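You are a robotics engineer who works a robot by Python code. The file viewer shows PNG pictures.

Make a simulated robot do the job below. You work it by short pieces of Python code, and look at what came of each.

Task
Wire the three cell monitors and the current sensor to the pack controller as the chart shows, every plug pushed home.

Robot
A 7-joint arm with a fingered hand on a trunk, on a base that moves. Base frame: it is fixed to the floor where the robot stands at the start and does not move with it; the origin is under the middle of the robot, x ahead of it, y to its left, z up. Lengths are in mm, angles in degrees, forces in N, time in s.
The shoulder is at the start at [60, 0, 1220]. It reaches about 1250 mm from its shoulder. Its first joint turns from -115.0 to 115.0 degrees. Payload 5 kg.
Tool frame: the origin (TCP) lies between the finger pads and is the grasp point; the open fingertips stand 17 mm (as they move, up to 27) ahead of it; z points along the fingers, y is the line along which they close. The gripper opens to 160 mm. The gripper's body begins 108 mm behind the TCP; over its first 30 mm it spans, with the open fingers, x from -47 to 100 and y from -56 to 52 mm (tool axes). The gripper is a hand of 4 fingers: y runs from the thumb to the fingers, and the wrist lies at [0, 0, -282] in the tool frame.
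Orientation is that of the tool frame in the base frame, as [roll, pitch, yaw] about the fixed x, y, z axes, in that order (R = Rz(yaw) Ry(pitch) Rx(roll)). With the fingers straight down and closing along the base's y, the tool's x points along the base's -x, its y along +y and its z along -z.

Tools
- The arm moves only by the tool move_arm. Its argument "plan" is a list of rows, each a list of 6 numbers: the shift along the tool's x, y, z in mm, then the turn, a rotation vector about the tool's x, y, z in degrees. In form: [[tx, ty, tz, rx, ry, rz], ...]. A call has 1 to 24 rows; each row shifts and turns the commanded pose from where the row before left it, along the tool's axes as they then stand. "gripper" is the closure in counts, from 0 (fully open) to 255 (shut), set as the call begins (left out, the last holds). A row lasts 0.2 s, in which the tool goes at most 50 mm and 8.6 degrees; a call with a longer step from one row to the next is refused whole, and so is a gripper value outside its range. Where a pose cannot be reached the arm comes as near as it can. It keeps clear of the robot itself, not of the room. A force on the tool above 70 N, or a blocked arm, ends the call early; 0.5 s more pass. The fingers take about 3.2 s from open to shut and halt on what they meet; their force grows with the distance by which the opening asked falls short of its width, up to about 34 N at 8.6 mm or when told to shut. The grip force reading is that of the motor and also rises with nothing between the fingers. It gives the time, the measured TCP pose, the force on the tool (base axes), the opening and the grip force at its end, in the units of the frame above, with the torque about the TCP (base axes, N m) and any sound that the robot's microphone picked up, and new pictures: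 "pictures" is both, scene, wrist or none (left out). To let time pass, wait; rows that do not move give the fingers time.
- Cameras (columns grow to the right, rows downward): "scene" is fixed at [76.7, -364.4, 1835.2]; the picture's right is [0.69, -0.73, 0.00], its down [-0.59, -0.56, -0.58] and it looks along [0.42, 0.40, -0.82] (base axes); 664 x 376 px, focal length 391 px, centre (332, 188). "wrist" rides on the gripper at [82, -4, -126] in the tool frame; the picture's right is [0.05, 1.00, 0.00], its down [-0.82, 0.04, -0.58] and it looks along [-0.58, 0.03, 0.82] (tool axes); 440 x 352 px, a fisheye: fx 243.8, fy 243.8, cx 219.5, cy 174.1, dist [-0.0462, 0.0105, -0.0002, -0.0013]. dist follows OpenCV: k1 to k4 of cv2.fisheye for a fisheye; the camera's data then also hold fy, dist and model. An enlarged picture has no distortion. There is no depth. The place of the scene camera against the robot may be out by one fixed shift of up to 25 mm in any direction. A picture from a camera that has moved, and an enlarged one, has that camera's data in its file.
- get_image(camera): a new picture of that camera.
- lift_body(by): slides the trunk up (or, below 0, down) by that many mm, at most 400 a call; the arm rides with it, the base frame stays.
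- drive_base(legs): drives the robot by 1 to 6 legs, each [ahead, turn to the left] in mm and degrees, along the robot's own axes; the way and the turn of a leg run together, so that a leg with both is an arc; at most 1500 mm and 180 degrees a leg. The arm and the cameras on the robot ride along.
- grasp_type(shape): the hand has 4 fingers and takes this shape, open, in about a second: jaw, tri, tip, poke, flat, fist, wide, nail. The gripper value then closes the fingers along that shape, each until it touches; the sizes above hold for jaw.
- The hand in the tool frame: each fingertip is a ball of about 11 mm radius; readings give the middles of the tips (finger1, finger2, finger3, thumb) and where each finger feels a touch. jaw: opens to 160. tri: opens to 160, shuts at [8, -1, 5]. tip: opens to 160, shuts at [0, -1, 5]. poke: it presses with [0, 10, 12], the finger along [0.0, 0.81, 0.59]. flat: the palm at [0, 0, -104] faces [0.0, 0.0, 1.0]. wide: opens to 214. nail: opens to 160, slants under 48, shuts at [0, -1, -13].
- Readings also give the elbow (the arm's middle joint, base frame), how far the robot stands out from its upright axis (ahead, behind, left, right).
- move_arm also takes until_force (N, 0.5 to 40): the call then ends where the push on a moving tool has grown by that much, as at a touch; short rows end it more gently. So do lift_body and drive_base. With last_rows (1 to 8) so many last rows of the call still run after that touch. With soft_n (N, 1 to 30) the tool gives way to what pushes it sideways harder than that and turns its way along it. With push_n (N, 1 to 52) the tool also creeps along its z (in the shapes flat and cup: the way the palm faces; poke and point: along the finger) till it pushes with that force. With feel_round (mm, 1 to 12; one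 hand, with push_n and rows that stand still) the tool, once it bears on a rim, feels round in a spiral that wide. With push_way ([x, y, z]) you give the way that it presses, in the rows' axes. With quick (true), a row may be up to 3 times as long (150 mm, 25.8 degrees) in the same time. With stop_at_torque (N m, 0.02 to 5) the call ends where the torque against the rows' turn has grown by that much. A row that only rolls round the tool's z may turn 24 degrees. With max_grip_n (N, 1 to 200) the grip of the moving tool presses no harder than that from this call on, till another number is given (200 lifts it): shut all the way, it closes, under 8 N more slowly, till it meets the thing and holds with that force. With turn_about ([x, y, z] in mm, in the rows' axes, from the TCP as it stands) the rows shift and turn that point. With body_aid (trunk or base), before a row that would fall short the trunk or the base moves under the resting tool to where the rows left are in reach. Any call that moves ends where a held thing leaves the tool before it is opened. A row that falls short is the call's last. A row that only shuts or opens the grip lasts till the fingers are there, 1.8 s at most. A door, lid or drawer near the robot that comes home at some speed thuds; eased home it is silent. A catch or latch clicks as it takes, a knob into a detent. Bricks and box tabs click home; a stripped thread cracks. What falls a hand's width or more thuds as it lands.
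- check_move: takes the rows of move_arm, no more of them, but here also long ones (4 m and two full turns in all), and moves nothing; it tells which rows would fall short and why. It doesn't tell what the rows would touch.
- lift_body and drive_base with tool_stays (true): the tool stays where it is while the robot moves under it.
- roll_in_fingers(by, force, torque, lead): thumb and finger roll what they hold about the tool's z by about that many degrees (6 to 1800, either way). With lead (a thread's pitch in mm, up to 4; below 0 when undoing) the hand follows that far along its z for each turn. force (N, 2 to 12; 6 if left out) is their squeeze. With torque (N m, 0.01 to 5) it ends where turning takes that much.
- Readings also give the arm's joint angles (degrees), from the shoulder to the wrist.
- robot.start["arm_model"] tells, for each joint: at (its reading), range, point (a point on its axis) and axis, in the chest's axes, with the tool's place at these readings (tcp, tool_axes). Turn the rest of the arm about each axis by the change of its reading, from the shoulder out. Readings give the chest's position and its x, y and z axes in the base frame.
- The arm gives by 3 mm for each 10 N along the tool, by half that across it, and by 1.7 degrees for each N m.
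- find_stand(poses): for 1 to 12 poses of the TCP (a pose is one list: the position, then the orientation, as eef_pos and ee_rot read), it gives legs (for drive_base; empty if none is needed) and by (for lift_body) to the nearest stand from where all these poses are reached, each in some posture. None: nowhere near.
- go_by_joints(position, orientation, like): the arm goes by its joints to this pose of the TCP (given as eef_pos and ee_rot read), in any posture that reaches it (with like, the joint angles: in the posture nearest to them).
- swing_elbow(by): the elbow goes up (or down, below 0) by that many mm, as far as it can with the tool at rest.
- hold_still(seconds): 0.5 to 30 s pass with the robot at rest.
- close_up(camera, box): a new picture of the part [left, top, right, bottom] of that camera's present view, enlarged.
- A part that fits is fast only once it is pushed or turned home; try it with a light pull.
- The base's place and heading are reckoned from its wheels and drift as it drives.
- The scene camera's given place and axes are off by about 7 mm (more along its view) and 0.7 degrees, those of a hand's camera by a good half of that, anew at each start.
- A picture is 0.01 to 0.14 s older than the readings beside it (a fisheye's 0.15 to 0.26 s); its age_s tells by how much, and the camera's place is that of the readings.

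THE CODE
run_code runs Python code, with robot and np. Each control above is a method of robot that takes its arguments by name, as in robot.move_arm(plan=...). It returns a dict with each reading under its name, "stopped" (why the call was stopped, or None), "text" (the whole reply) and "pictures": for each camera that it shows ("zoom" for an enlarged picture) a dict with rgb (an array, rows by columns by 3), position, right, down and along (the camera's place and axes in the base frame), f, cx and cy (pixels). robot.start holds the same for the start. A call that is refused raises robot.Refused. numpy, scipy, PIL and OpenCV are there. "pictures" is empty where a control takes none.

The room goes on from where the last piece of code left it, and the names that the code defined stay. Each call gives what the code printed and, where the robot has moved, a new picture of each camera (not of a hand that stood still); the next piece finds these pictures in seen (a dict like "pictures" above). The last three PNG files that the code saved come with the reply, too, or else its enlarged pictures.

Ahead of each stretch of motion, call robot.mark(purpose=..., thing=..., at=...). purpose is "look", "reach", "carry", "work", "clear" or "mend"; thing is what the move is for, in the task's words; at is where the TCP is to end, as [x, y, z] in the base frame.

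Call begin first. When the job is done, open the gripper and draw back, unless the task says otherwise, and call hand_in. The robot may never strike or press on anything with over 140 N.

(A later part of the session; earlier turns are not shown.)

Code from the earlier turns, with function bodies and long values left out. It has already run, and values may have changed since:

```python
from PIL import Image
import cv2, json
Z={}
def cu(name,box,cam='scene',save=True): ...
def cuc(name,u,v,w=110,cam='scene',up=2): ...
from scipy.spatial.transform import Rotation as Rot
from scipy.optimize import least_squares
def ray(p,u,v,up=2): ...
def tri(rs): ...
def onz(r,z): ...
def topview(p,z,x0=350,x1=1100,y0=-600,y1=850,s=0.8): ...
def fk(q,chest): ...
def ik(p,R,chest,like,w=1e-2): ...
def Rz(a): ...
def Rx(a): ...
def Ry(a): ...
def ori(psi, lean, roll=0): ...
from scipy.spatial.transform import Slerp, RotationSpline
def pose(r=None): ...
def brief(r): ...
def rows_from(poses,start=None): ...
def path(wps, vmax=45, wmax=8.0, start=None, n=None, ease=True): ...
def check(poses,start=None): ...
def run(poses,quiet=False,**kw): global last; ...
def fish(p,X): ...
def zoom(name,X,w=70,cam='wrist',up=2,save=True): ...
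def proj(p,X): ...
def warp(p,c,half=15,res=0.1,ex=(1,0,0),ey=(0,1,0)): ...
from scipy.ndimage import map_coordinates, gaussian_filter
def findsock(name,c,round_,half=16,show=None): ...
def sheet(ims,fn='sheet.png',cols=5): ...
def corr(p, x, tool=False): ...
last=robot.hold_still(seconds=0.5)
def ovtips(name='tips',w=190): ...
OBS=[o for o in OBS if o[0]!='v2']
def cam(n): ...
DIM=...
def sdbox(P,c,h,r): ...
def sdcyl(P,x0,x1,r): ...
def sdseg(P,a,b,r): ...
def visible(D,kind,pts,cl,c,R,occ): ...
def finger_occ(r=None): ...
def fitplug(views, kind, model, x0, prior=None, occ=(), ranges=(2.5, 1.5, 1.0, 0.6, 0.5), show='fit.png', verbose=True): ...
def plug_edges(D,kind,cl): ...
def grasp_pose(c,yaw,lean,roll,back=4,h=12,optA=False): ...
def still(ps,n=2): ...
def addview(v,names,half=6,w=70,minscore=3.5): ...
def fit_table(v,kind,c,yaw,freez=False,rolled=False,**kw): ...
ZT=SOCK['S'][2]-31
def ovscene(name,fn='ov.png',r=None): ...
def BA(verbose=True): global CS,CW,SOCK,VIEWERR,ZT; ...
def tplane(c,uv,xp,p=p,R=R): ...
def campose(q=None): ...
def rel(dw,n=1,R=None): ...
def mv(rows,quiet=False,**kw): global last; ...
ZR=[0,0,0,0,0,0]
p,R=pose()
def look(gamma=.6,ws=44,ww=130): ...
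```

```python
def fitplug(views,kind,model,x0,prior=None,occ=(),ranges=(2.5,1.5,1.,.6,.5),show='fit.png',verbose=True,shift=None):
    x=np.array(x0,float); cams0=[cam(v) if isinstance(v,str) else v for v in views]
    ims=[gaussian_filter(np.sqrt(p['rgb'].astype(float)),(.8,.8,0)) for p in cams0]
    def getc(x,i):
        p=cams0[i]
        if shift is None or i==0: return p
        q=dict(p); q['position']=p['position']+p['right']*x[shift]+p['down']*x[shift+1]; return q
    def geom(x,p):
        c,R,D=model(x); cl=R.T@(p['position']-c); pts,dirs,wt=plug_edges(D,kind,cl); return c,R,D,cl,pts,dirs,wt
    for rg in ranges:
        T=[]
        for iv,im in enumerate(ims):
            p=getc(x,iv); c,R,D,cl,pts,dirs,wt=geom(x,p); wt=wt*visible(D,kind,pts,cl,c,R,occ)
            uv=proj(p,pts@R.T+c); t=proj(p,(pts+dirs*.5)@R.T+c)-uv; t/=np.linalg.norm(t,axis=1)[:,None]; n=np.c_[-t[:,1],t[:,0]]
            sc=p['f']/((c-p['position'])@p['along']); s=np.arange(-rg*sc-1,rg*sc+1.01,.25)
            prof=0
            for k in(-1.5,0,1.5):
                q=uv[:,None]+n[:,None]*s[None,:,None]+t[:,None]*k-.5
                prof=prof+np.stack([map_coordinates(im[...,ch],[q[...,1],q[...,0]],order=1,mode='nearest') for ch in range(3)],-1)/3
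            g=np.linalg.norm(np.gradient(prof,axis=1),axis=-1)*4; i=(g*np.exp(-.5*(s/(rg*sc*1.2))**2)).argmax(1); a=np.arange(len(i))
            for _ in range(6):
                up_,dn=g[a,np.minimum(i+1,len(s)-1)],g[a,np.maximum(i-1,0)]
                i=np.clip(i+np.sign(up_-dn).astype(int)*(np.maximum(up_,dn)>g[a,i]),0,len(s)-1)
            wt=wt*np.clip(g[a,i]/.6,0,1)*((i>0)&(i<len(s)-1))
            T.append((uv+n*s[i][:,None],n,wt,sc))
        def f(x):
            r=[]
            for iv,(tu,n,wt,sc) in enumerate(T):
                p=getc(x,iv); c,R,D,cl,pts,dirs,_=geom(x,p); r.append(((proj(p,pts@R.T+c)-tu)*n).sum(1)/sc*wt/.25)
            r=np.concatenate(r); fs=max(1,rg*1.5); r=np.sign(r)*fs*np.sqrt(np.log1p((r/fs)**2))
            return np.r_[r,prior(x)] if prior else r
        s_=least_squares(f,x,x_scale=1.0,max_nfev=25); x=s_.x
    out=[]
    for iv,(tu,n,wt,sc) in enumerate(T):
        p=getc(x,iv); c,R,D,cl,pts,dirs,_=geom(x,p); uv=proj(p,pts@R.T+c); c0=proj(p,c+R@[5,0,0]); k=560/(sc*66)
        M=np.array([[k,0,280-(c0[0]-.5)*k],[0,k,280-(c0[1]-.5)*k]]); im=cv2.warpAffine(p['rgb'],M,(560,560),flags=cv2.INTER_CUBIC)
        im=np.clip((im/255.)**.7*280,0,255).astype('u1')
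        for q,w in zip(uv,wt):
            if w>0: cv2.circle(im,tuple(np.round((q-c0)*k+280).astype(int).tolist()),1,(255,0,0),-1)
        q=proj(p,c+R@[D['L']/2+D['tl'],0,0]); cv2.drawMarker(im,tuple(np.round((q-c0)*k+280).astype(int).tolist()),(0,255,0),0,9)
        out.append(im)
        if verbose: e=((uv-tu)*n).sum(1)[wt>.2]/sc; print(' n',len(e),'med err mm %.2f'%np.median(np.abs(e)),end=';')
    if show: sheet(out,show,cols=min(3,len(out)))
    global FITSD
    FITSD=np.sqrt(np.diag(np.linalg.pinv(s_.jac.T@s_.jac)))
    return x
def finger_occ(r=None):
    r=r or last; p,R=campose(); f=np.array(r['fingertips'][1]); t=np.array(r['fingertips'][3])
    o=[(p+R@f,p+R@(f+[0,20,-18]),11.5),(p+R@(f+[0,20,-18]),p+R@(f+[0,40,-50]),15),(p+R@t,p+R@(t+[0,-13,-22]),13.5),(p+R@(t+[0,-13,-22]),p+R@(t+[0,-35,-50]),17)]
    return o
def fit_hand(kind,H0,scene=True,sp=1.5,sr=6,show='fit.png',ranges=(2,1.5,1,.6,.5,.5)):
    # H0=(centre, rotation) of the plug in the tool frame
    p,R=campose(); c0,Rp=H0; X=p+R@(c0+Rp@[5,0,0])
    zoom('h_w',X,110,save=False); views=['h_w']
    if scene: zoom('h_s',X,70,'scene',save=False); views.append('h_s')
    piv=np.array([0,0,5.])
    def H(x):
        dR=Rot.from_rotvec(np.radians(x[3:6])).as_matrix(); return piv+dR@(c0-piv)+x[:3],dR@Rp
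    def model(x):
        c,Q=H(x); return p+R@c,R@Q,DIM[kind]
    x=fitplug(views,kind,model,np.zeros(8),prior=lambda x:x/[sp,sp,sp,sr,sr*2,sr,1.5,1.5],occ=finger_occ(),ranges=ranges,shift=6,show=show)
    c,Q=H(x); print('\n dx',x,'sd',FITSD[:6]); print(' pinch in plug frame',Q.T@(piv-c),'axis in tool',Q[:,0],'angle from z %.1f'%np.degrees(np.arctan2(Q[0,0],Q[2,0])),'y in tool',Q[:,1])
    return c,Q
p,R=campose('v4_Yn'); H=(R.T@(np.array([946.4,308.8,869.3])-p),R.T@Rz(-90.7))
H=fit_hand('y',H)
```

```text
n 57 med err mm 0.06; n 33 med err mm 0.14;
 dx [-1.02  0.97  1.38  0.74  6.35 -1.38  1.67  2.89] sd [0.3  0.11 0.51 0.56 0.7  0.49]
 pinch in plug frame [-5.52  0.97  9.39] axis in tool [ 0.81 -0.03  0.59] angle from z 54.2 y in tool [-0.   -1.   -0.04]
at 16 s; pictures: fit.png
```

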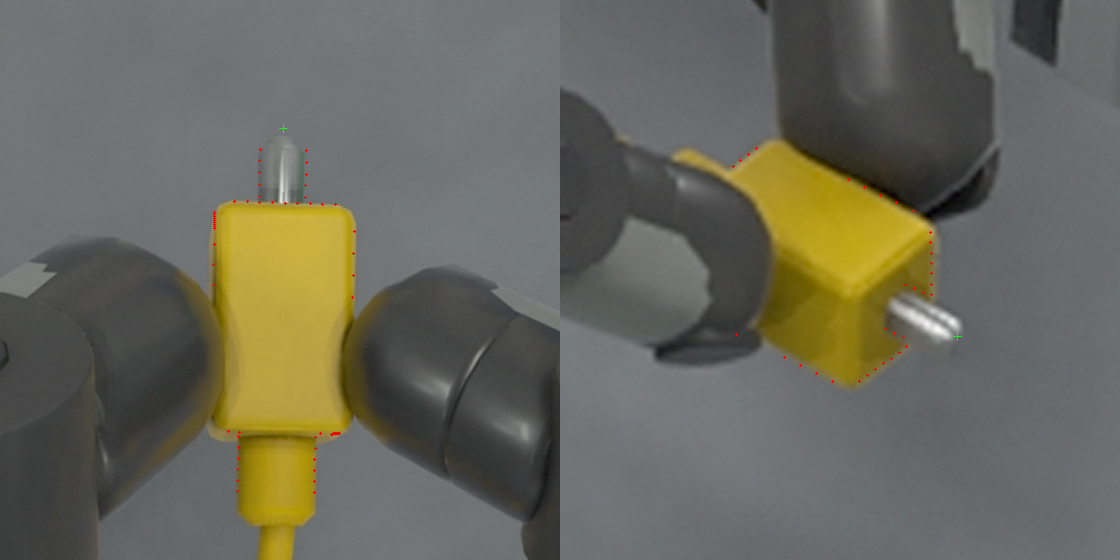

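```python
SYAW=-0.85
def ins_pose(H,kind,tip,psi):
    # tool pose with the plug upright, its tip at 'tip', its top face (plug z) toward azimuth psi
    c,Q=H; ez=Rz(psi)@[1,0,0]; ex=np.array([0,0,-1.]); Rp=np.c_[ex,np.cross(ez,ex),ez]
    R=Rp@Q.T; D=DIM[kind]; return np.array(tip,float)-R@(c+Q@[D['L']/2+D['tl'],0,0]),R
pi,Ri=ins_pose(H,'y',SOCK['S']+[0,0,45],-165); print(pi,Rot.from_matrix(Ri).as_euler('xyz',degrees=True))
p,R=pose()
mid=(np.array([840,410,1000.]),Slerp([0,1],Rot.from_matrix([R,Ri]))(.4).as_matrix())
ps=path([mid,(pi,Ri)],vmax=30,wmax=7.5); print(len(ps)); check(ps)
run(still(ps,2),gripper=255,max_grip_n=14)
look()
```

```text
[684.65 403.17 971.76] [ 177.34   54.13 -165.44]
17
every row is in reach
fingertips at the last pose, as now bent (base frame): [[633.0, 503.0, 953.0], [684.0, 423.0, 970.0], [668.0, 513.0, 1002.0], [693.0, 388.0, 970.0]]
{'stopped': None, 'time': 21.1, 'eef_pos': [683.9, 402.5, 974.1], 'ee_rot': [178.0, 54.0, -165.1], 'ft_force': [0.9, 0.9, 0.6], 'moment': [-0.04, 0.04, -0.01], 'width': 11.1, 'gripper_force': 6.2, 'fingertips': [[29.7, 93.9, 4.6], [0.1, 15.8, 5.6], [-29.7, 94.0, 3.6], [0.0, -18.6, 4.5]], 'joint angles': [-100.7, 60.6, -58.6, 135.3, -5.9, -33.6, -22.2], 'elbow': [135.7, 447.1, 1446.7]}
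mean force: [-0.22, -0.25, 0.01] | touch: [-, [0.9, 8.6, 5.9], -, [0.2, -7.6, 4.9]] | joints allow a turn about the tool's z of: [350.0, 0.0]
err [-0.7 -0.7  2.3] [-0.41  0.03 -0.19]
at 21 s; pictures: scene, wrist, hb.png, wb.png
```

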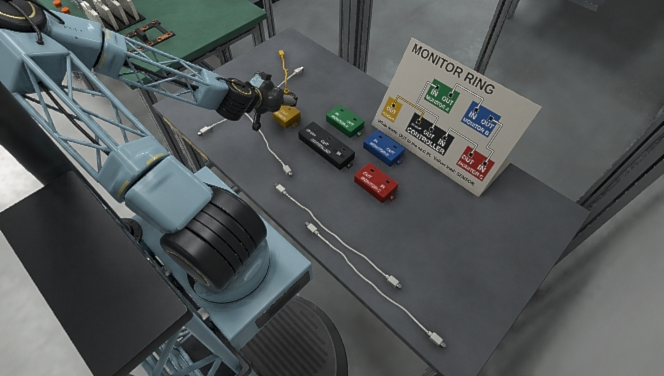

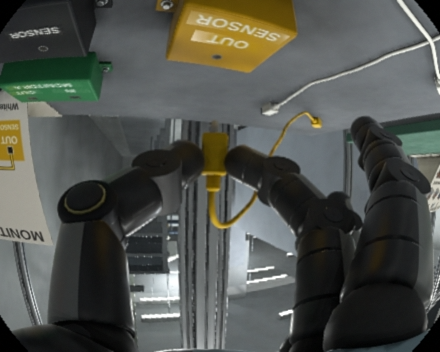

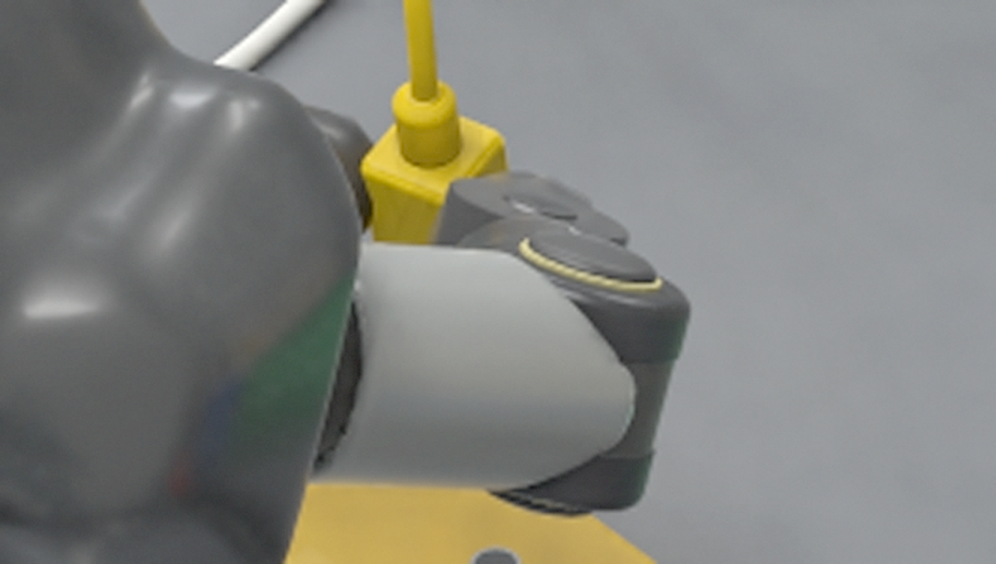

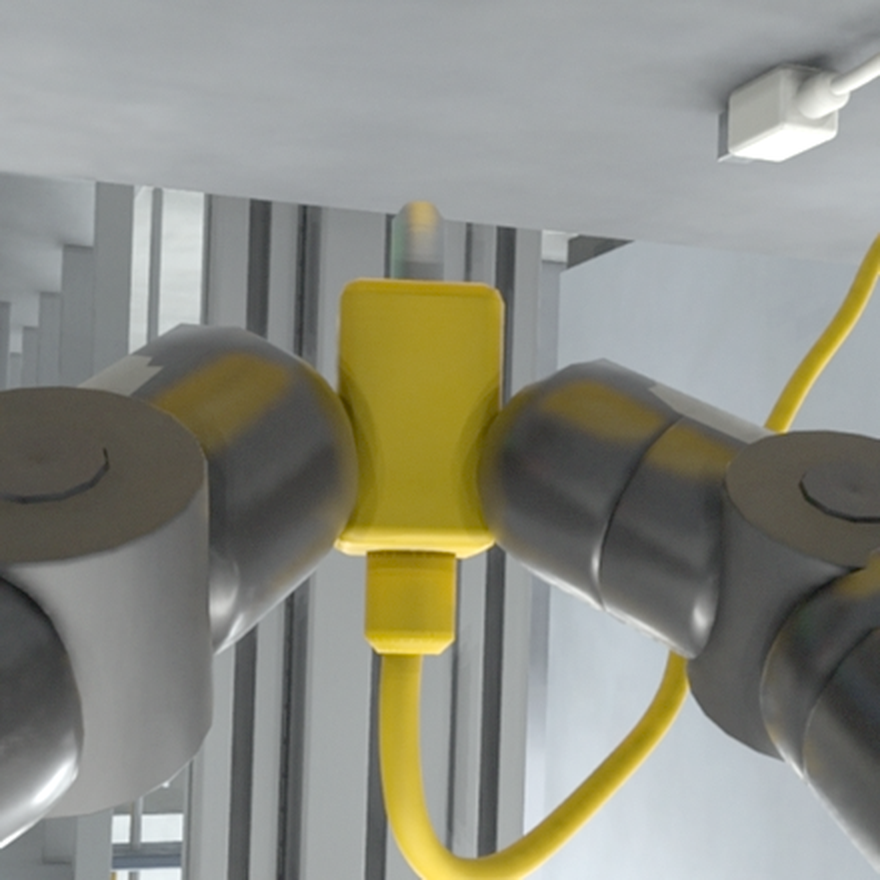

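```python
H=fit_hand('y',H)
addview('v5',['S','Cs'],w=60); BA()
p,R=campose(); c,Q=H; tip=p+R@(c+Q@[DIM['y']['L']/2+DIM['y']['tl'],0,0]); print('tip',tip,'axis',R@Q[:,0],'rel',tip-SOCK['S'])
cs=cam('v5_S'); o,d=ray(cs,*OBS[-2][3],up=1); print('socket by this view',onz((o,d),SOCK['S'][2]))
zoom('sv',SOCK['S']+[0,0,30],110,'scene')
```

```text
n 52 med err mm 0.06; n 28 med err mm 0.17;
 dx [ 0.78 -0.06 -0.24  1.08 -2.87  1.09  1.11 -0.49] sd [0.3  0.15 0.62 0.65 0.94 0.5 ]
 pinch in plug frame [-5.99  0.88  8.72] axis in tool [ 0.78 -0.02  0.62] angle from z 51.3 y in tool [ 0.02 -1.   -0.06]
tmp [694.66 406.67 895.36] th 0.8 size 7.11 8.33 score 4.6
tmp [692.66 280.46 895.36] th 0.0 size 7.01 7.52 score 6.2
cost 10.5 CW [ 2.63 -1.5   7.65 -0.01  0.44 -0.43] sd [0.44 0.42 0.86 0.11 0.1  0.17]
CS [ 4.75 -8.77  7.24 -0.67  0.24 -0.25] z 894.7 sd 0.5 [0.77 0.62]
{'S': [697.6, 407.7], 'Cs': [695.6, 279.6], 'Kout': [694.8, 217.7], 'Kin': [693.9, 155.6], 'Cout': [692.2, 37.5], 'Cin': [691.3, -22.4], 'Ain': [815.9, 276.1], 'Aout': [815.1, 216.0], 'Bin': [813.6, 106.0], 'Bout': [812.8, 45.9]}
{'v2': [-0.3, 0.2, 0.2, -0.0, -0.0, -0.1], 'v3': [0.1, -0.9, -0.4, 0.1, 0.0, 0.0], 'v4': [-0.1, 0.5, 0.3, -0.1, -0.0, 0.0], 'v5': [0.1, 0.3, 0.0, -0.0, 0.0, 0.0]}
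maxres 0.5111368911135887 extra [-0.1 -0.7  0.1 -0.4  0.5  0.3  0.   0.   0.3 -0.3]
tip [697.22 407.97 942.06] axis [ 0.05  0.01 -1.  ] rel [-0.41  0.3  47.34]
socket by this view [696.89 407.28 894.72]
at 21 s; pictures: fit.png, socks.png, sv.png
```

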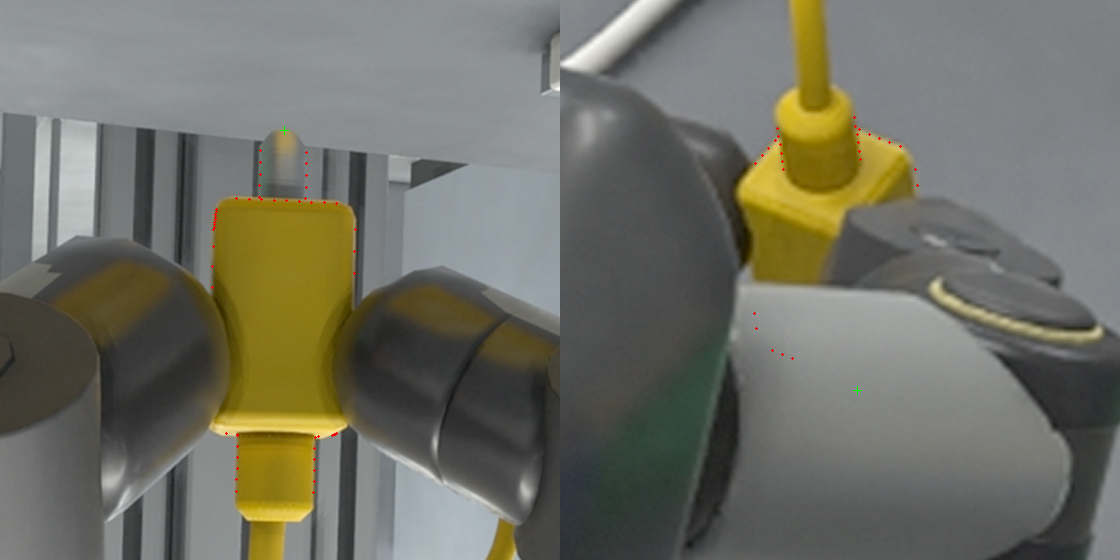

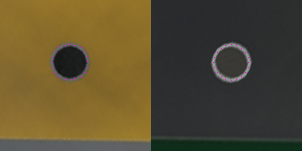

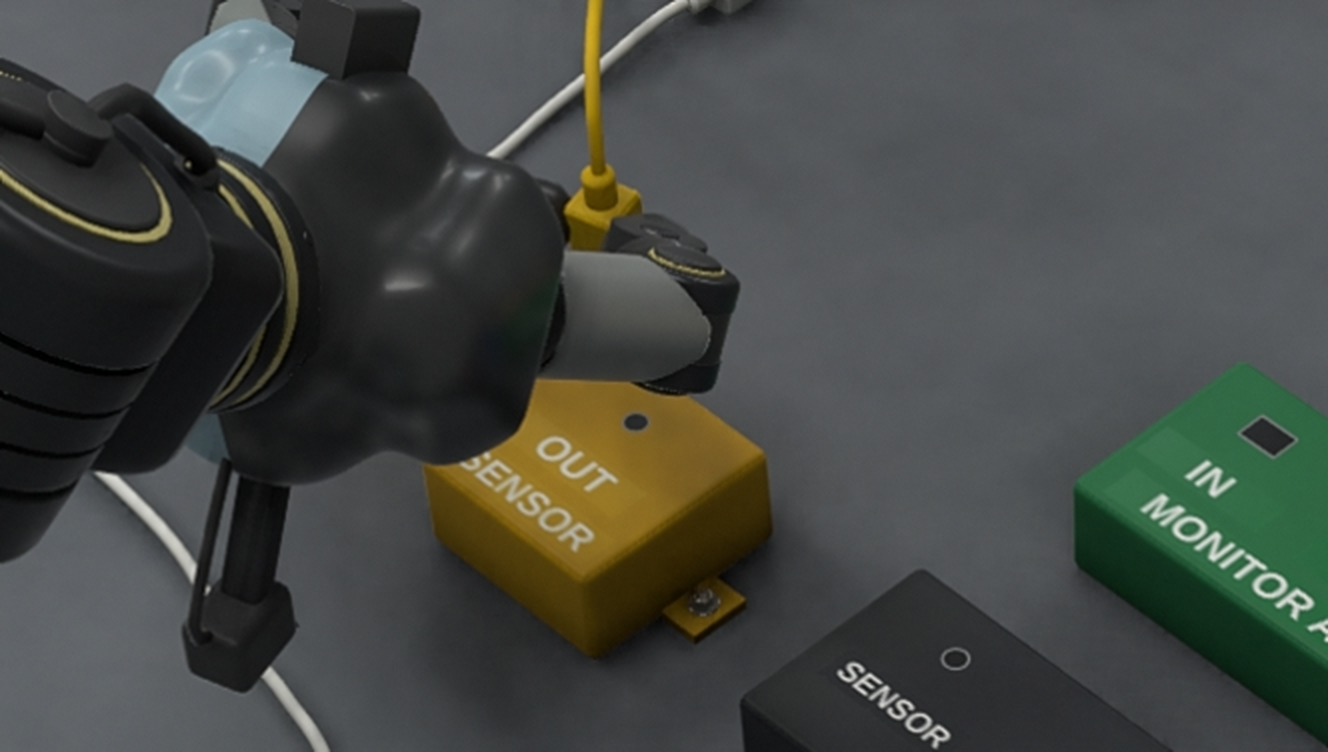

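```python
def bestpose(v=None,zn=None):
    if v is None: return campose()
    return campose(corr(Z[zn],VIEWERR[v]))
def run(poses,quiet=False,start=None,**kw):
    global last
    rows=rows_from(poses,start)
    k=int(np.ceil(len(rows)/24)); m=int(np.ceil(len(rows)/k))
    for i in range(0,len(rows),m):
        last=robot.move_arm(plan=rows[i:i+m],**kw)
        if last['stopped']: break
    if not quiet: brief(last)
    p,R=campose(); print('err',(p-poses[-1][0]).round(1),np.degrees(Rot.from_matrix(R@poses[-1][1].T).as_rotvec()).round(2))
    return last
st=bestpose('v5','v5_S')
tg=ins_pose(H,'y',SOCK['S']+[0,0,3.5],-165)
robot.mark(purpose='carry',thing='plug of the yellow lead',at=tg[0].tolist())
ps=path([tg],vmax=12,start=st); check(ps,st)
run(still(ps,2),start=st)
def tipcheck(n,kind,v,w=60,scene=False):
    global H
    H=fit_hand(kind,H,scene=scene,sp=.8,sr=2)
    z=zoom(v+'_'+n,SOCK[n]+[0,0,4],w,save=False); c_=corr(z,CW); p,R=campose(); c,Q=H; D=DIM[kind]
    tip=p+R@(c+Q@[D['L']/2+D['tl'],0,0]); print(' tip rel socket',tip-SOCK[n],'axis',R@Q[:,0],'plug y',R@Q[:,1])
    im=cv2.resize(z['rgb'],None,fx=2,fy=2,interpolation=cv2.INTER_CUBIC); im=np.clip((im/255.)**.7*280,0,255).astype('u1')
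    if kind=='y': an=np.linspace(0,2*np.pi,16,endpoint=False); q=np.c_[np.cos(an),np.sin(an),0*an]*3.6
    else: q=np.array([[a*4.95,b*6.9,0] for a,b in[(1,1),(1,0),(1,-1),(0,-1),(-1,-1),(-1,0),(-1,1),(0,1)]])@Rz(SYAW).T
    for u in proj(c_,SOCK[n]+q)*2: cv2.circle(im,tuple(np.round(u-.5).astype(int).tolist()),1,(255,0,0),-1)
    cv2.drawMarker(im,tuple(np.round(proj(c_,tip)*2-.5).astype(int).tolist()),(0,255,0),0,9)
    cv2.drawMarker(im,tuple(np.round(proj(c_,np.r_[tip[:2],SOCK[n][2]])*2-.5).astype(int).tolist()),(0,255,255),0,9)
    Image.fromarray(im).save('tip.png'); return tip
tip=tipcheck('S','y','v6')
```

```text
every row is in reach
fingertips at the last pose, as now bent (base frame): [[642.0, 489.0, 906.0], [686.0, 420.0, 926.0], [678.0, 499.0, 953.0], [695.0, 387.0, 926.0]]
{'stopped': None, 'time': 22.6, 'eef_pos': [686.8, 404.6, 929.0], 'ee_rot': [177.5, 51.6, -164.1], 'ft_force': [0.5, -0.3, -0.6], 'moment': [0.02, 0.03, 0.0], 'width': 11.9, 'gripper_force': 6.8, 'fingertips': [[30.1, 94.1, 5.4], [0.1, 15.8, 5.6], [-29.9, 95.6, 4.7], [0.0, -18.6, 4.5]], 'joint angles': [-96.7, 63.3, -54.4, 133.7, -6.7, -36.5, -21.6], 'elbow': [165.9, 459.1, 1419.7]}
mean force: [0.13, 0.37, -0.58] | touch: [-, [-0.2, 7.8, 6.9], -, [0.6, -7.9, 4.9]] | joints allow a turn about the tool's z of: [350.0, -20.0]
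err [ 1.5  0.6 -0.1] [ 0.12 -0.11 -0.3 ]
 n 54 med err mm 0.09;
 dx [-0.48 -0.41  0.49 -0.54 -0.13 -0.4   0.    0.  ] sd [0.26 0.14 0.59 0.63 1.42 0.51]
 pinch in plug frame [-5.93  0.51  9.42] axis in tool [ 0.78 -0.02  0.63] angle from z 51.2 y in tool [ 0.01 -1.   -0.05]
 tip rel socket [2.35 0.56 3.56] axis [ 0.  0. -1.] plug y [ 0.27 -0.96 -0.  ]
at 23 s; pictures: scene, wrist, fit.png, tip.png
```

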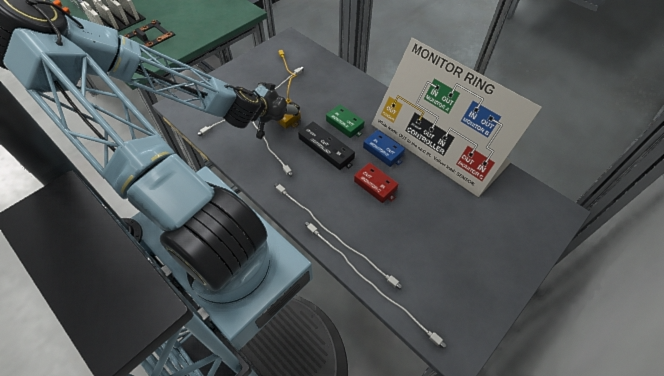

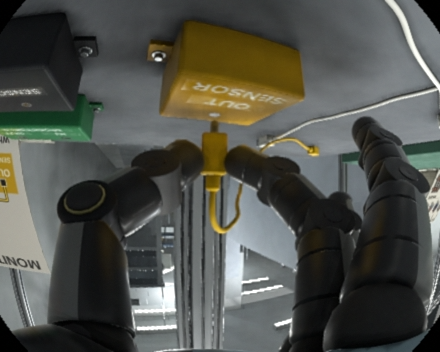

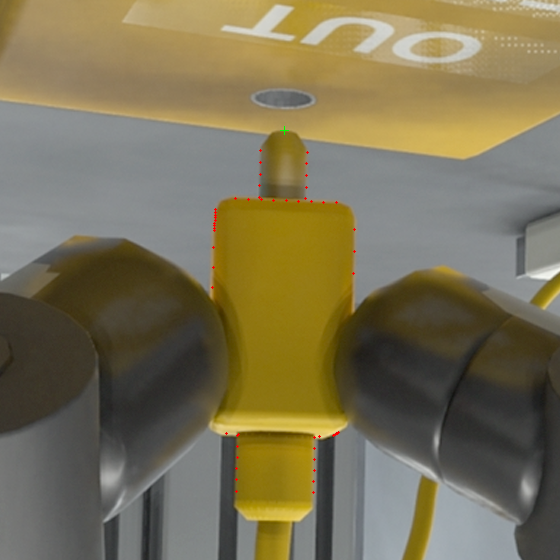

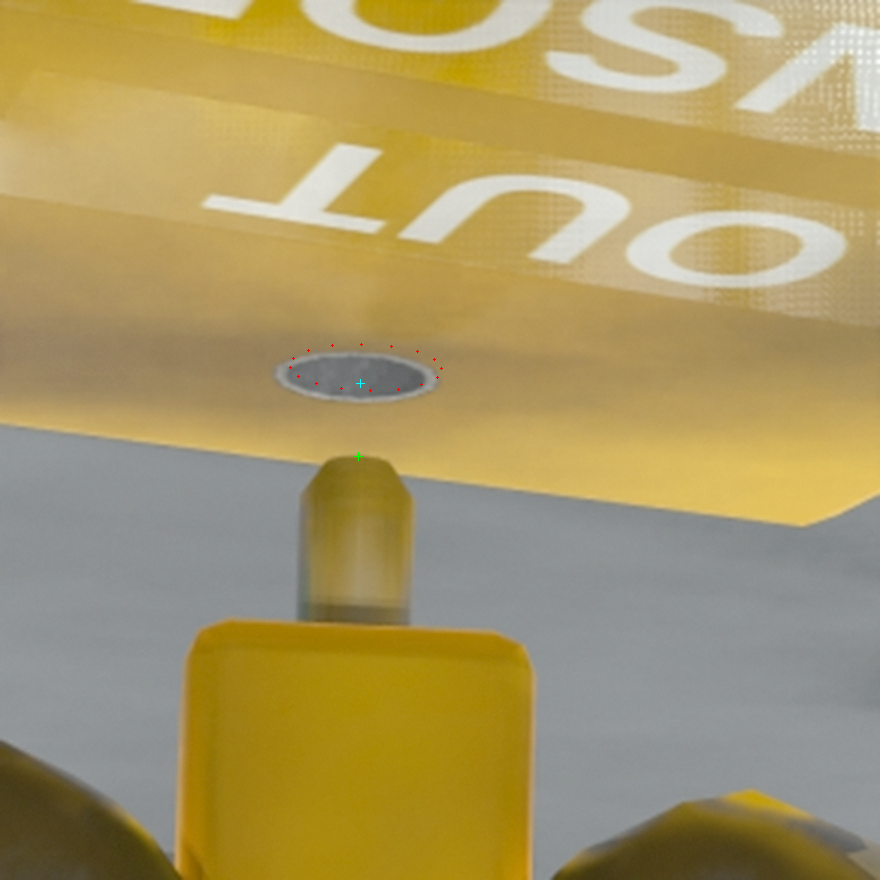

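```python
robot.mark(purpose='work',thing='plug of the yellow lead, into the sensor',at=[685,404,915])
p0=campose()[0]
mv(rel([-1.7,-.45,-.7],1)+rel([0,0,-15],8),until_force=3.5)
print('moved',campose()[0]-p0)
tip=tipcheck('S','y','v7')
```

```text
{'stopped': "stopped in row 6: the force on the tool changed by as much as was asked; the commanded pose now lies on the row's line, as far along as the tool got", 'time': 24.4, 'eef_pos': [685.1, 404.5, 922.4], 'ee_rot': [177.5, 51.6, -164.1], 'ft_force': [0.6, 0.2, -0.1], 'moment': [0.0, -0.04, 0.01], 'width': 12.1, 'gripper_force': 9.3, 'fingertips': [[30.1, 94.1, 5.4], [0.1, 15.8, 5.6], [-29.9, 95.6, 4.7], [0.0, -18.6, 4.5]], 'joint angles': [-96.8, 64.3, -54.2, 133.7, -6.4, -37.1, -21.0], 'elbow': [165.5, 461.2, 1415.5]}
touch: [-, [0.1, 8.1, 5.8], -, [0.1, -8.0, 4.8]] | joints allow a turn about the tool's z of: [350.0, -30.0] | stopped in row 6: the force on the tool changed by as much as was asked; the commanded pose now lies on the row's line, as far along as the tool got
moved [-2.76 -1.03 -7.96]
 n 53 med err mm 0.05;
 dx [-0.13 -0.13  0.   -0.66 -3.8   0.33  0.    0.  ] sd [0.27 0.14 0.55 0.61 1.31 0.5 ]
 pinch in plug frame [-5.84  0.38  9.51] axis in tool [ 0.74 -0.01  0.68] angle from z 47.4 y in tool [ 0.02 -1.   -0.04]
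 tip rel socket [ 1.39  0.42 -3.59] axis [ 0.06  0.04 -1.  ] plug y [ 0.27 -0.96 -0.02]
at 24 s; pictures: scene, wrist, fit.png, tip.png
```

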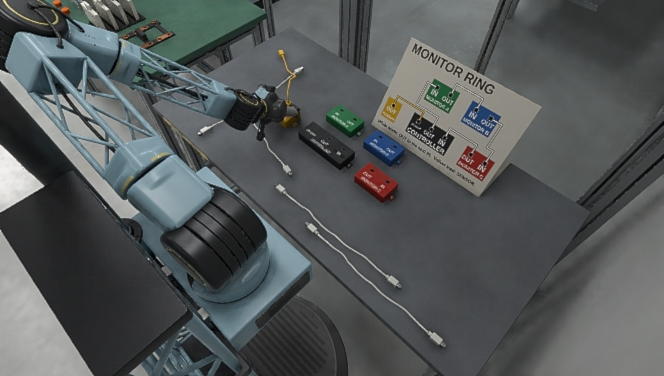

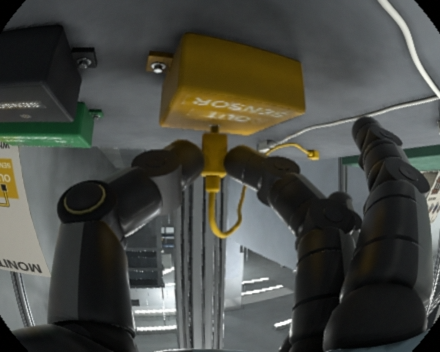

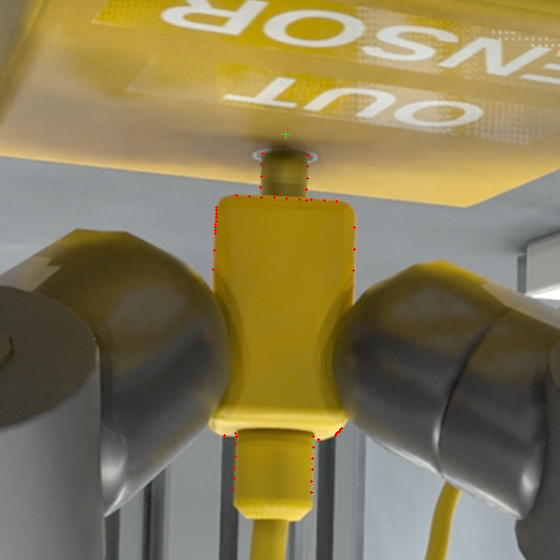

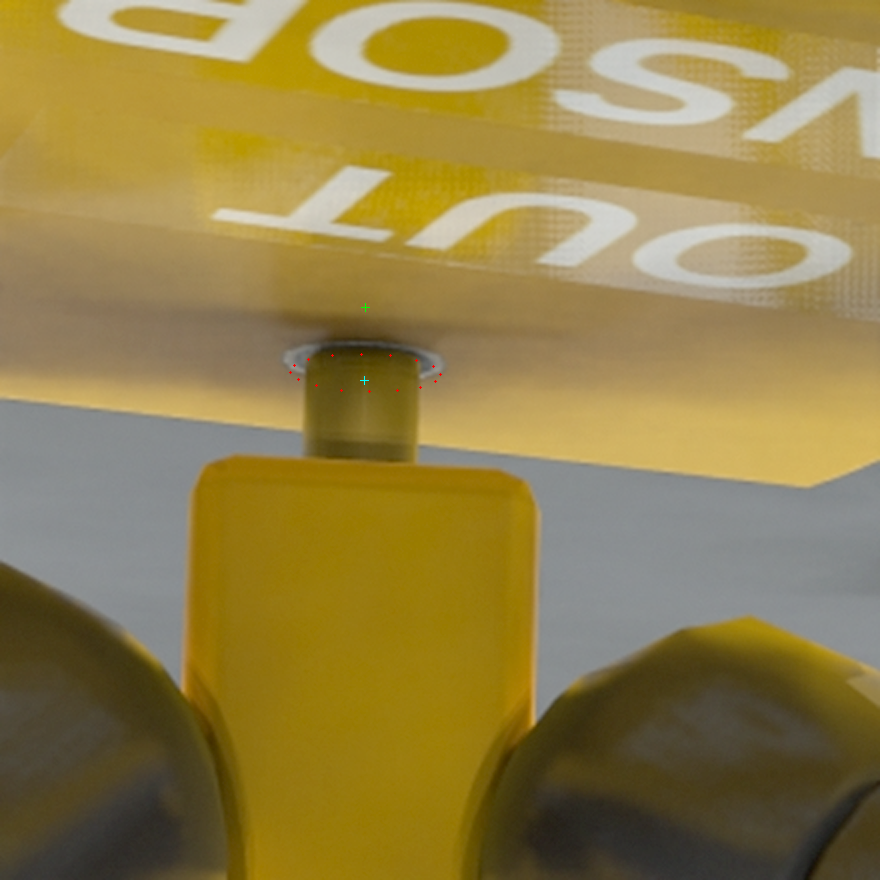

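```python
p0=campose()[0]
mv(rel([0.4,0.1,-11],8),until_force=12,gripper=255,max_grip_n=20)
print('moved',campose()[0]-p0)
tip=tipcheck('S','y','v8',w=90)
```

```text
{'stopped': "stopped in row 8: the force on the tool changed by as much as was asked; the commanded pose now lies on the row's line, as far along as the tool got", 'time': 26.4, 'eef_pos': [684.3, 402.7, 920.2], 'ee_rot': [177.5, 51.5, -164.0], 'ft_force': [-1.2, 0.0, 4.6], 'moment': [0.01, -0.04, 0.02], 'width': 12.7, 'gripper_force': 19.7, 'fingertips': [[30.1, 94.1, 5.4], [0.1, 15.7, 4.5], [-29.9, 95.6, 4.7], [0.2, -16.8, 3.7]], 'joint angles': [-96.8, 64.8, -54.0, 133.6, -5.8, -37.3, -21.0], 'elbow': [166.3, 463.3, 1406.4]}
touch: [-, [-0.1, 6.8, 5.6], -, [0.2, -8.6, 3.9]] | joints allow a turn about the tool's z of: [350.0, -20.0] | stopped in row 8: the force on the tool changed by as much as was asked; the commanded pose now lies on the row's line, as far along as the tool got
moved [-0.62 -0.46 -2.93]
 n 49 med err mm 0.05;
 dx [-0.23  0.43 -0.24  0.61 -4.11 -0.67  0.    0.  ] sd [0.29 0.15 0.6  0.62 1.58 0.55]
 pinch in plug frame [-5.5   0.79  9.5 ] axis in tool [ 0.69 -0.03  0.73] angle from z 43.3 y in tool [ 0.01 -1.   -0.05]
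 tip rel socket [ 2.74  0.51 -5.22] axis [ 0.14  0.04 -0.99] plug y [ 0.27 -0.96 -0.  ]
at 26 s; pictures: scene, wrist, fit.png, tip.png
```

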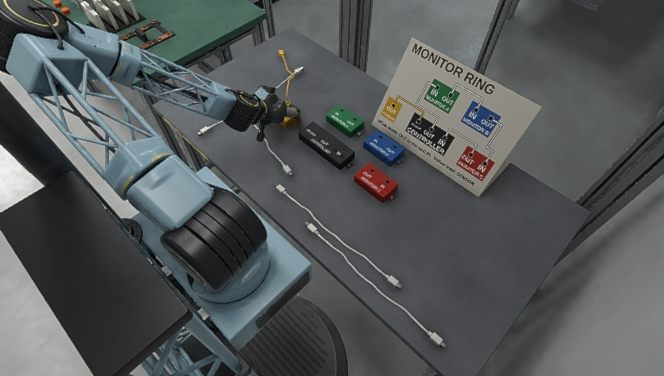

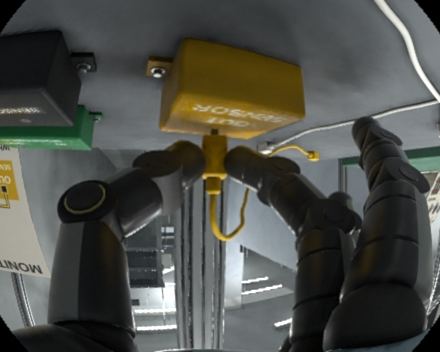

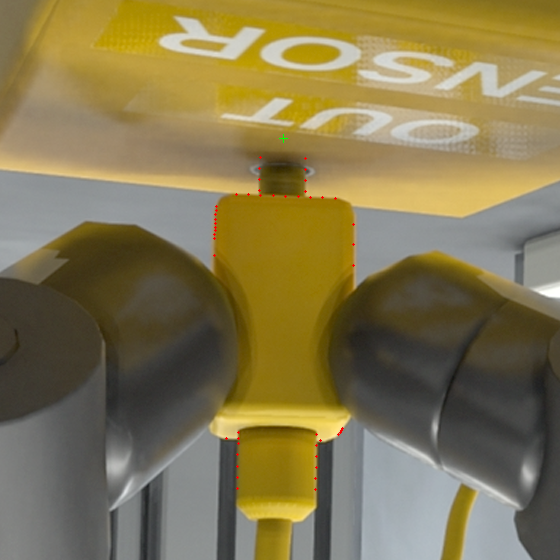

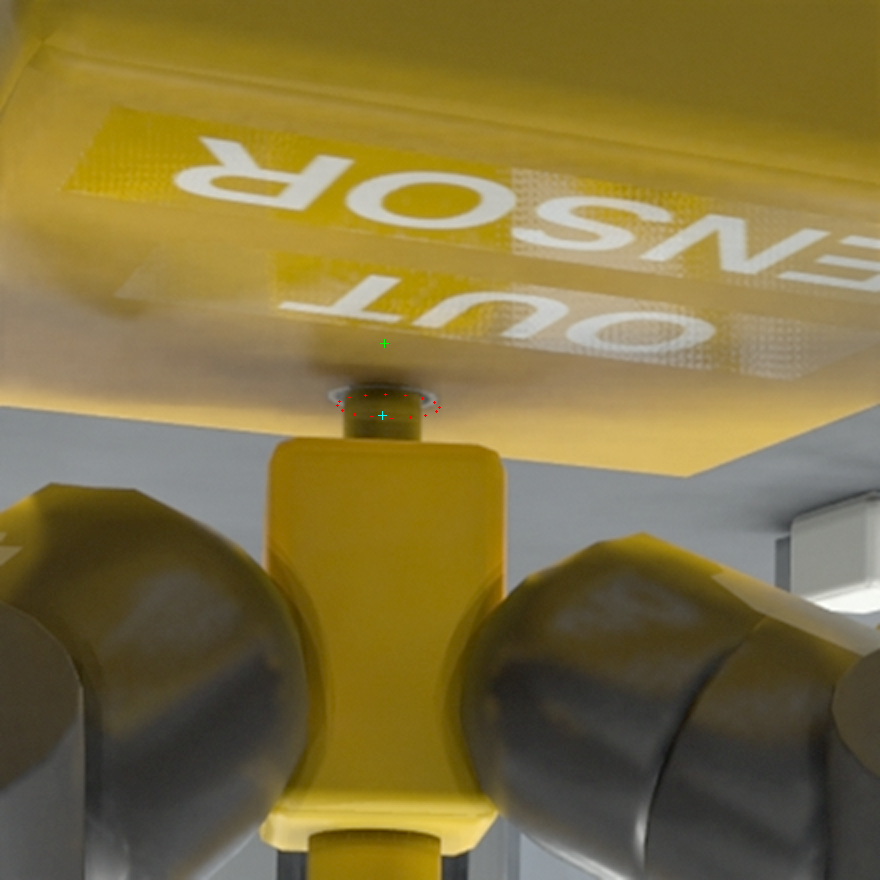

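```python
p0=campose()[0]; fw=Rz(15)@[1,0,0]
mv(rel(fw*3.5,2)+rel(fw*2+[0,0,-9],7),until_force=13)
print('moved',campose()[0]-p0)
tip=tipcheck('S','y','v8',w=90)
```

```text
{'stopped': None, 'time': 28.4, 'eef_pos': [687.1, 404.0, 914.8], 'ee_rot': [177.5, 51.6, -164.0], 'ft_force': [-4.9, -1.5, 13.2], 'moment': [0.0, 0.04, 0.0], 'width': 13.0, 'gripper_force': 19.9, 'fingertips': [[30.1, 94.1, 5.4], [0.1, 15.7, 4.5], [-29.9, 95.6, 4.7], [0.2, -16.8, 3.7]], 'joint angles': [-96.1, 65.3, -53.6, 133.0, -5.8, -37.6, -21.0], 'elbow': [169.6, 466.2, 1403.7]}
touch: [-, [-0.8, 9.4, 5.1], -, [-0.4, -7.0, 4.1]] | joints allow a turn about the tool's z of: [350.0, -30.0] | heard: snap
moved [ 4.27  0.93 -4.49]
 n 41 med err mm 0.06;
 dx [ 0.31  0.3  -0.16  0.74  2.25  0.45  0.    0.  ] sd [0.27 0.15 0.63 0.64 1.46 0.58]
 pinch in plug frame [-5.6   1.07  9.15] axis in tool [ 0.71 -0.03  0.7 ] angle from z 45.5 y in tool [ 0.02 -1.   -0.06]
 tip rel socket [  5.62   1.1  -10.39] axis [ 0.1   0.03 -0.99] plug y [ 0.25 -0.97 -0.  ]
at 28 s; pictures: scene, wrist, fit.png, tip.png
```

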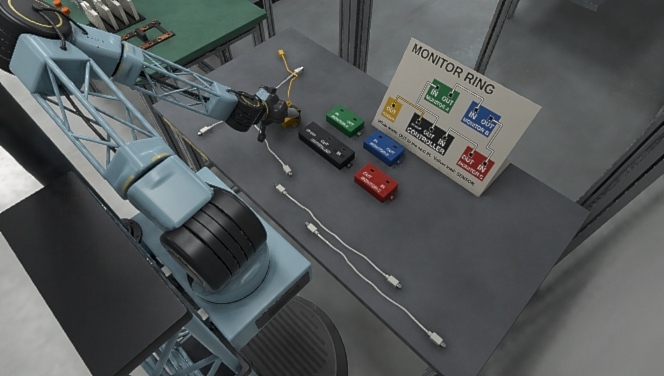

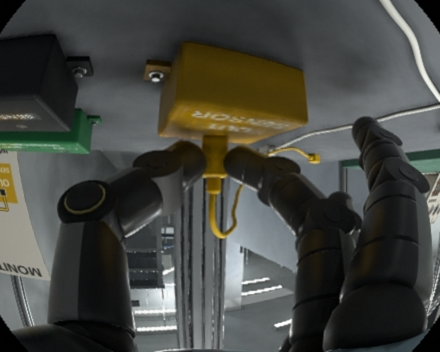

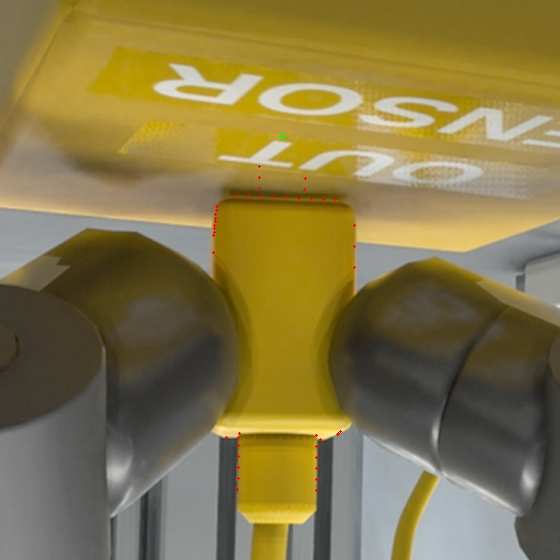

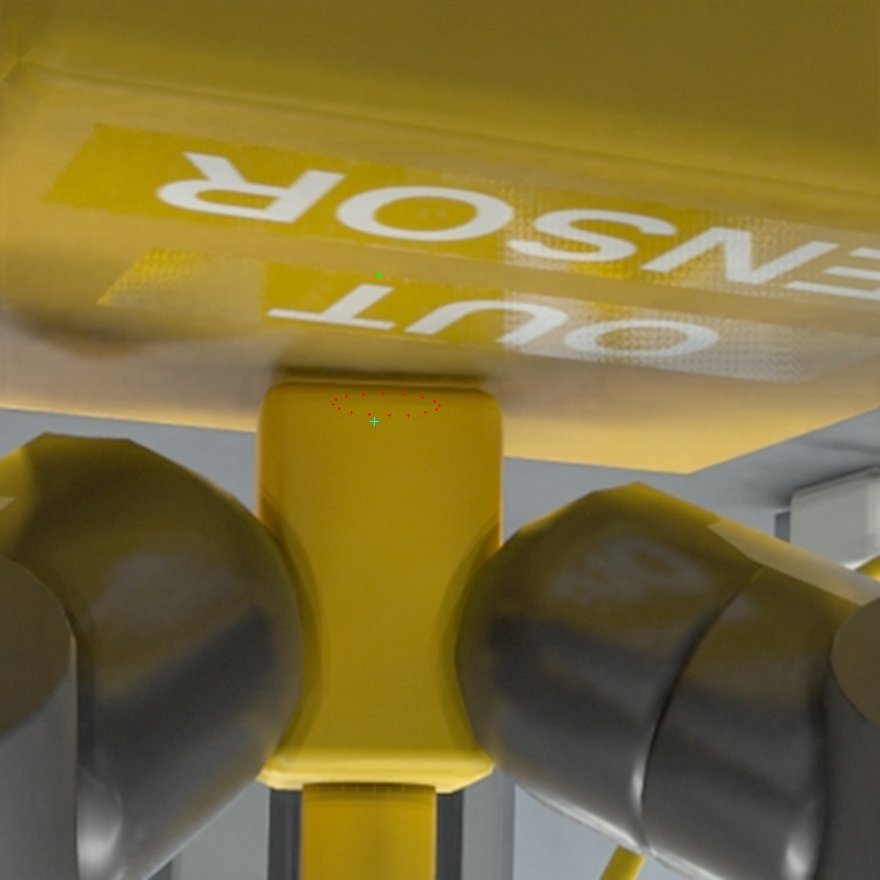

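```python
p0=campose()[0]
mv(rel(-fw*2.2+[0,0,3.2],2)+[ZR]*2)
print('moved',campose()[0]-p0)
mv(rel([0,0,3],3),until_force=2.5)
print('moved',campose()[0]-p0)
tip=tipcheck('S','y','v8',w=90)
```

```text
{'stopped': None, 'time': 29.3, 'eef_pos': [686.8, 404.1, 915.3], 'ee_rot': [177.6, 51.4, -164.1], 'ft_force': [-2.3, -1.4, 4.4], 'moment': [-0.02, 0.02, 0.02], 'width': 12.9, 'gripper_force': 20.5, 'fingertips': [[30.1, 94.1, 5.4], [0.1, 15.7, 4.5], [-29.9, 95.6, 4.7], [0.2, -16.8, 3.7]], 'joint angles': [-96.2, 65.1, -53.6, 133.1, -5.9, -37.3, -21.0], 'elbow': [169.7, 467.3, 1404.8]}
mean force: [-1.62, -1.53, 4.22] | touch: [-, [0.1, 8.6, 4.8], -, [0.2, -7.2, 4.6]] | joints allow a turn about the tool's z of: [350.0, -30.0]
moved [0.26 0.46 1.  ]
{'stopped': "stopped in row 3: the force on the tool changed by as much as was asked; the commanded pose now lies on the row's line, as far along as the tool got", 'time': 30.5, 'eef_pos': [687.8, 404.7, 915.0], 'ee_rot': [177.6, 51.4, -164.1], 'ft_force': [-1.9, -2.3, -1.7], 'moment': [-0.02, 0.06, 0.0], 'width': 12.9, 'gripper_force': 20.1, 'fingertips': [[30.1, 94.1, 5.4], [0.1, 15.7, 4.5], [-29.9, 95.6, 4.7], [0.2, -16.8, 3.7]], 'joint angles': [-96.2, 65.0, -53.6, 133.1, -6.0, -37.3, -21.1], 'elbow': [171.8, 466.4, 1406.6]}
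touch: [-, [0.0, 7.8, 4.5], -, [0.0, -7.7, 3.6]] | joints allow a turn about the tool's z of: [350.0, -30.0] | stopped in row 3: the force on the tool changed by as much as was asked; the commanded pose now lies on the row's line, as far along as the tool got
moved [0.14 0.57 1.33]
 n 42 med err mm 0.06;
 dx [-0.36 -0.1   0.25  0.48  3.31  0.37  0.    0.  ] sd [0.27 0.15 0.62 0.71 1.3  0.6 ]
 pinch in plug frame [-5.5   1.    9.58] axis in tool [ 0.75 -0.03  0.66] angle from z 48.9 y in tool [ 0.02 -1.   -0.07]
 tip rel socket [ 4.58  1.02 -9.66] axis [ 0.04  0.01 -1.  ] plug y [ 0.25 -0.97  0.  ]
at 31 s; pictures: scene, wrist, fit.png, tip.png
```

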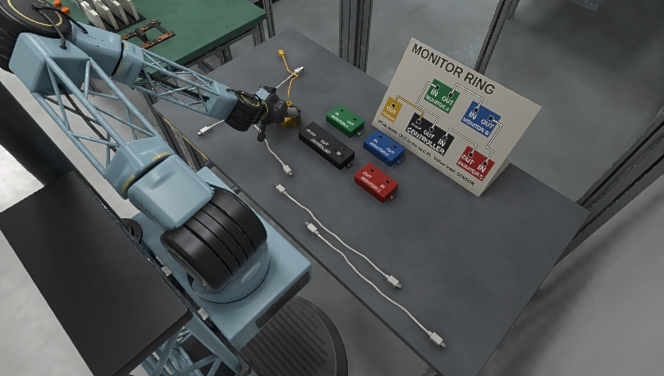

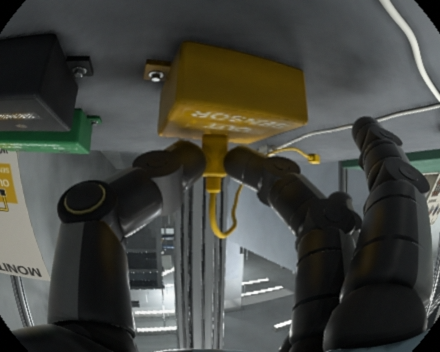

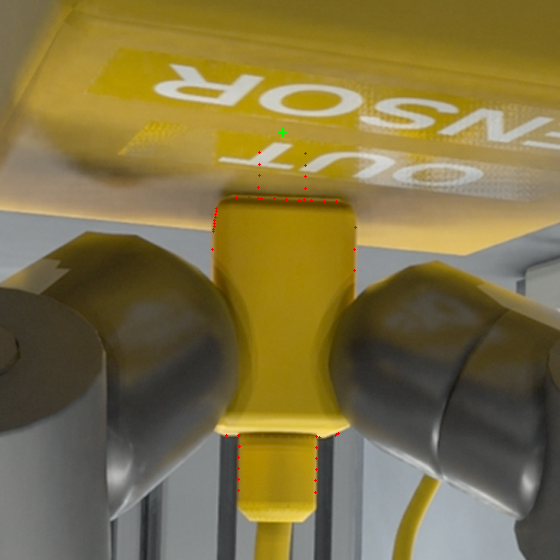

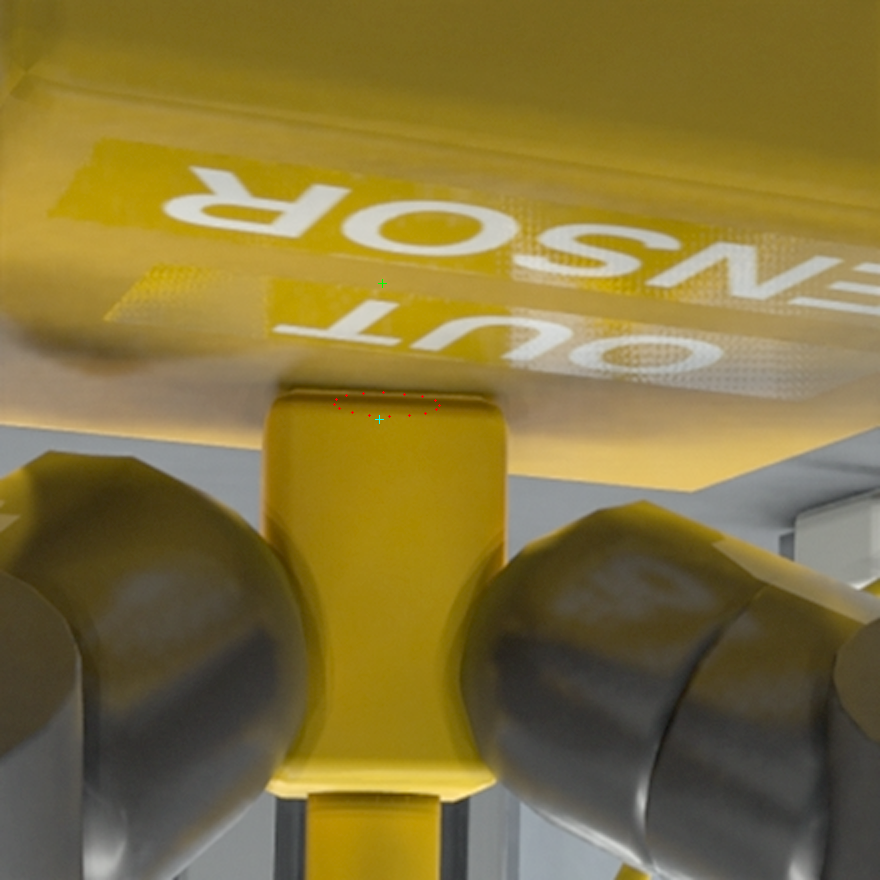

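```python
Z['seatS_w']=Z['h_w']
S1=robot.get_image(camera='scene')['pictures']['scene']; Z['S1']=S1
Xf=onz(ray(cam('S1'),281,53,1),ZT+10); print(Xf)
zoom('sc_Yf',Xf,70,'scene',save=False); zoom('sc_wide',[820,540,880],170,'scene')
# scale of plug from the seated view
keys3=['L','W','br']
for fixdepth in (True,):
    def model(x):
        D=dict(DIM['y']); D.update(L=x[3],W=x[4],H=x[4],br=x[5]); ez=Rz(x[2])@[1,0,0]; ex=np.array([0,0,-1.])
        return SOCK['S']+Rz(15)@[0,x[0],0]+[0,0,x[1]+12.8],np.c_[ex,np.cross(ez,ex),ez],D
    x=fitplug(['seatS_w'],'y',model,[0,0,-165,25.5,15.5,4.4],prior=lambda x:(x-[0,0,-165,25.5,15.5,4.4])/[3,3,5,2,2,1],occ=finger_occ()); print(x,FITSD)
```

```text
[901.48 678.04 871.22]
 n 46 med err mm 0.07;[  -0.29    0.59 -165.82   26.15   15.22    4.52] [0.07 0.07 1.04 0.15 0.17 0.11]
at 31 s; pictures: sc_wide.png, fit.png
```

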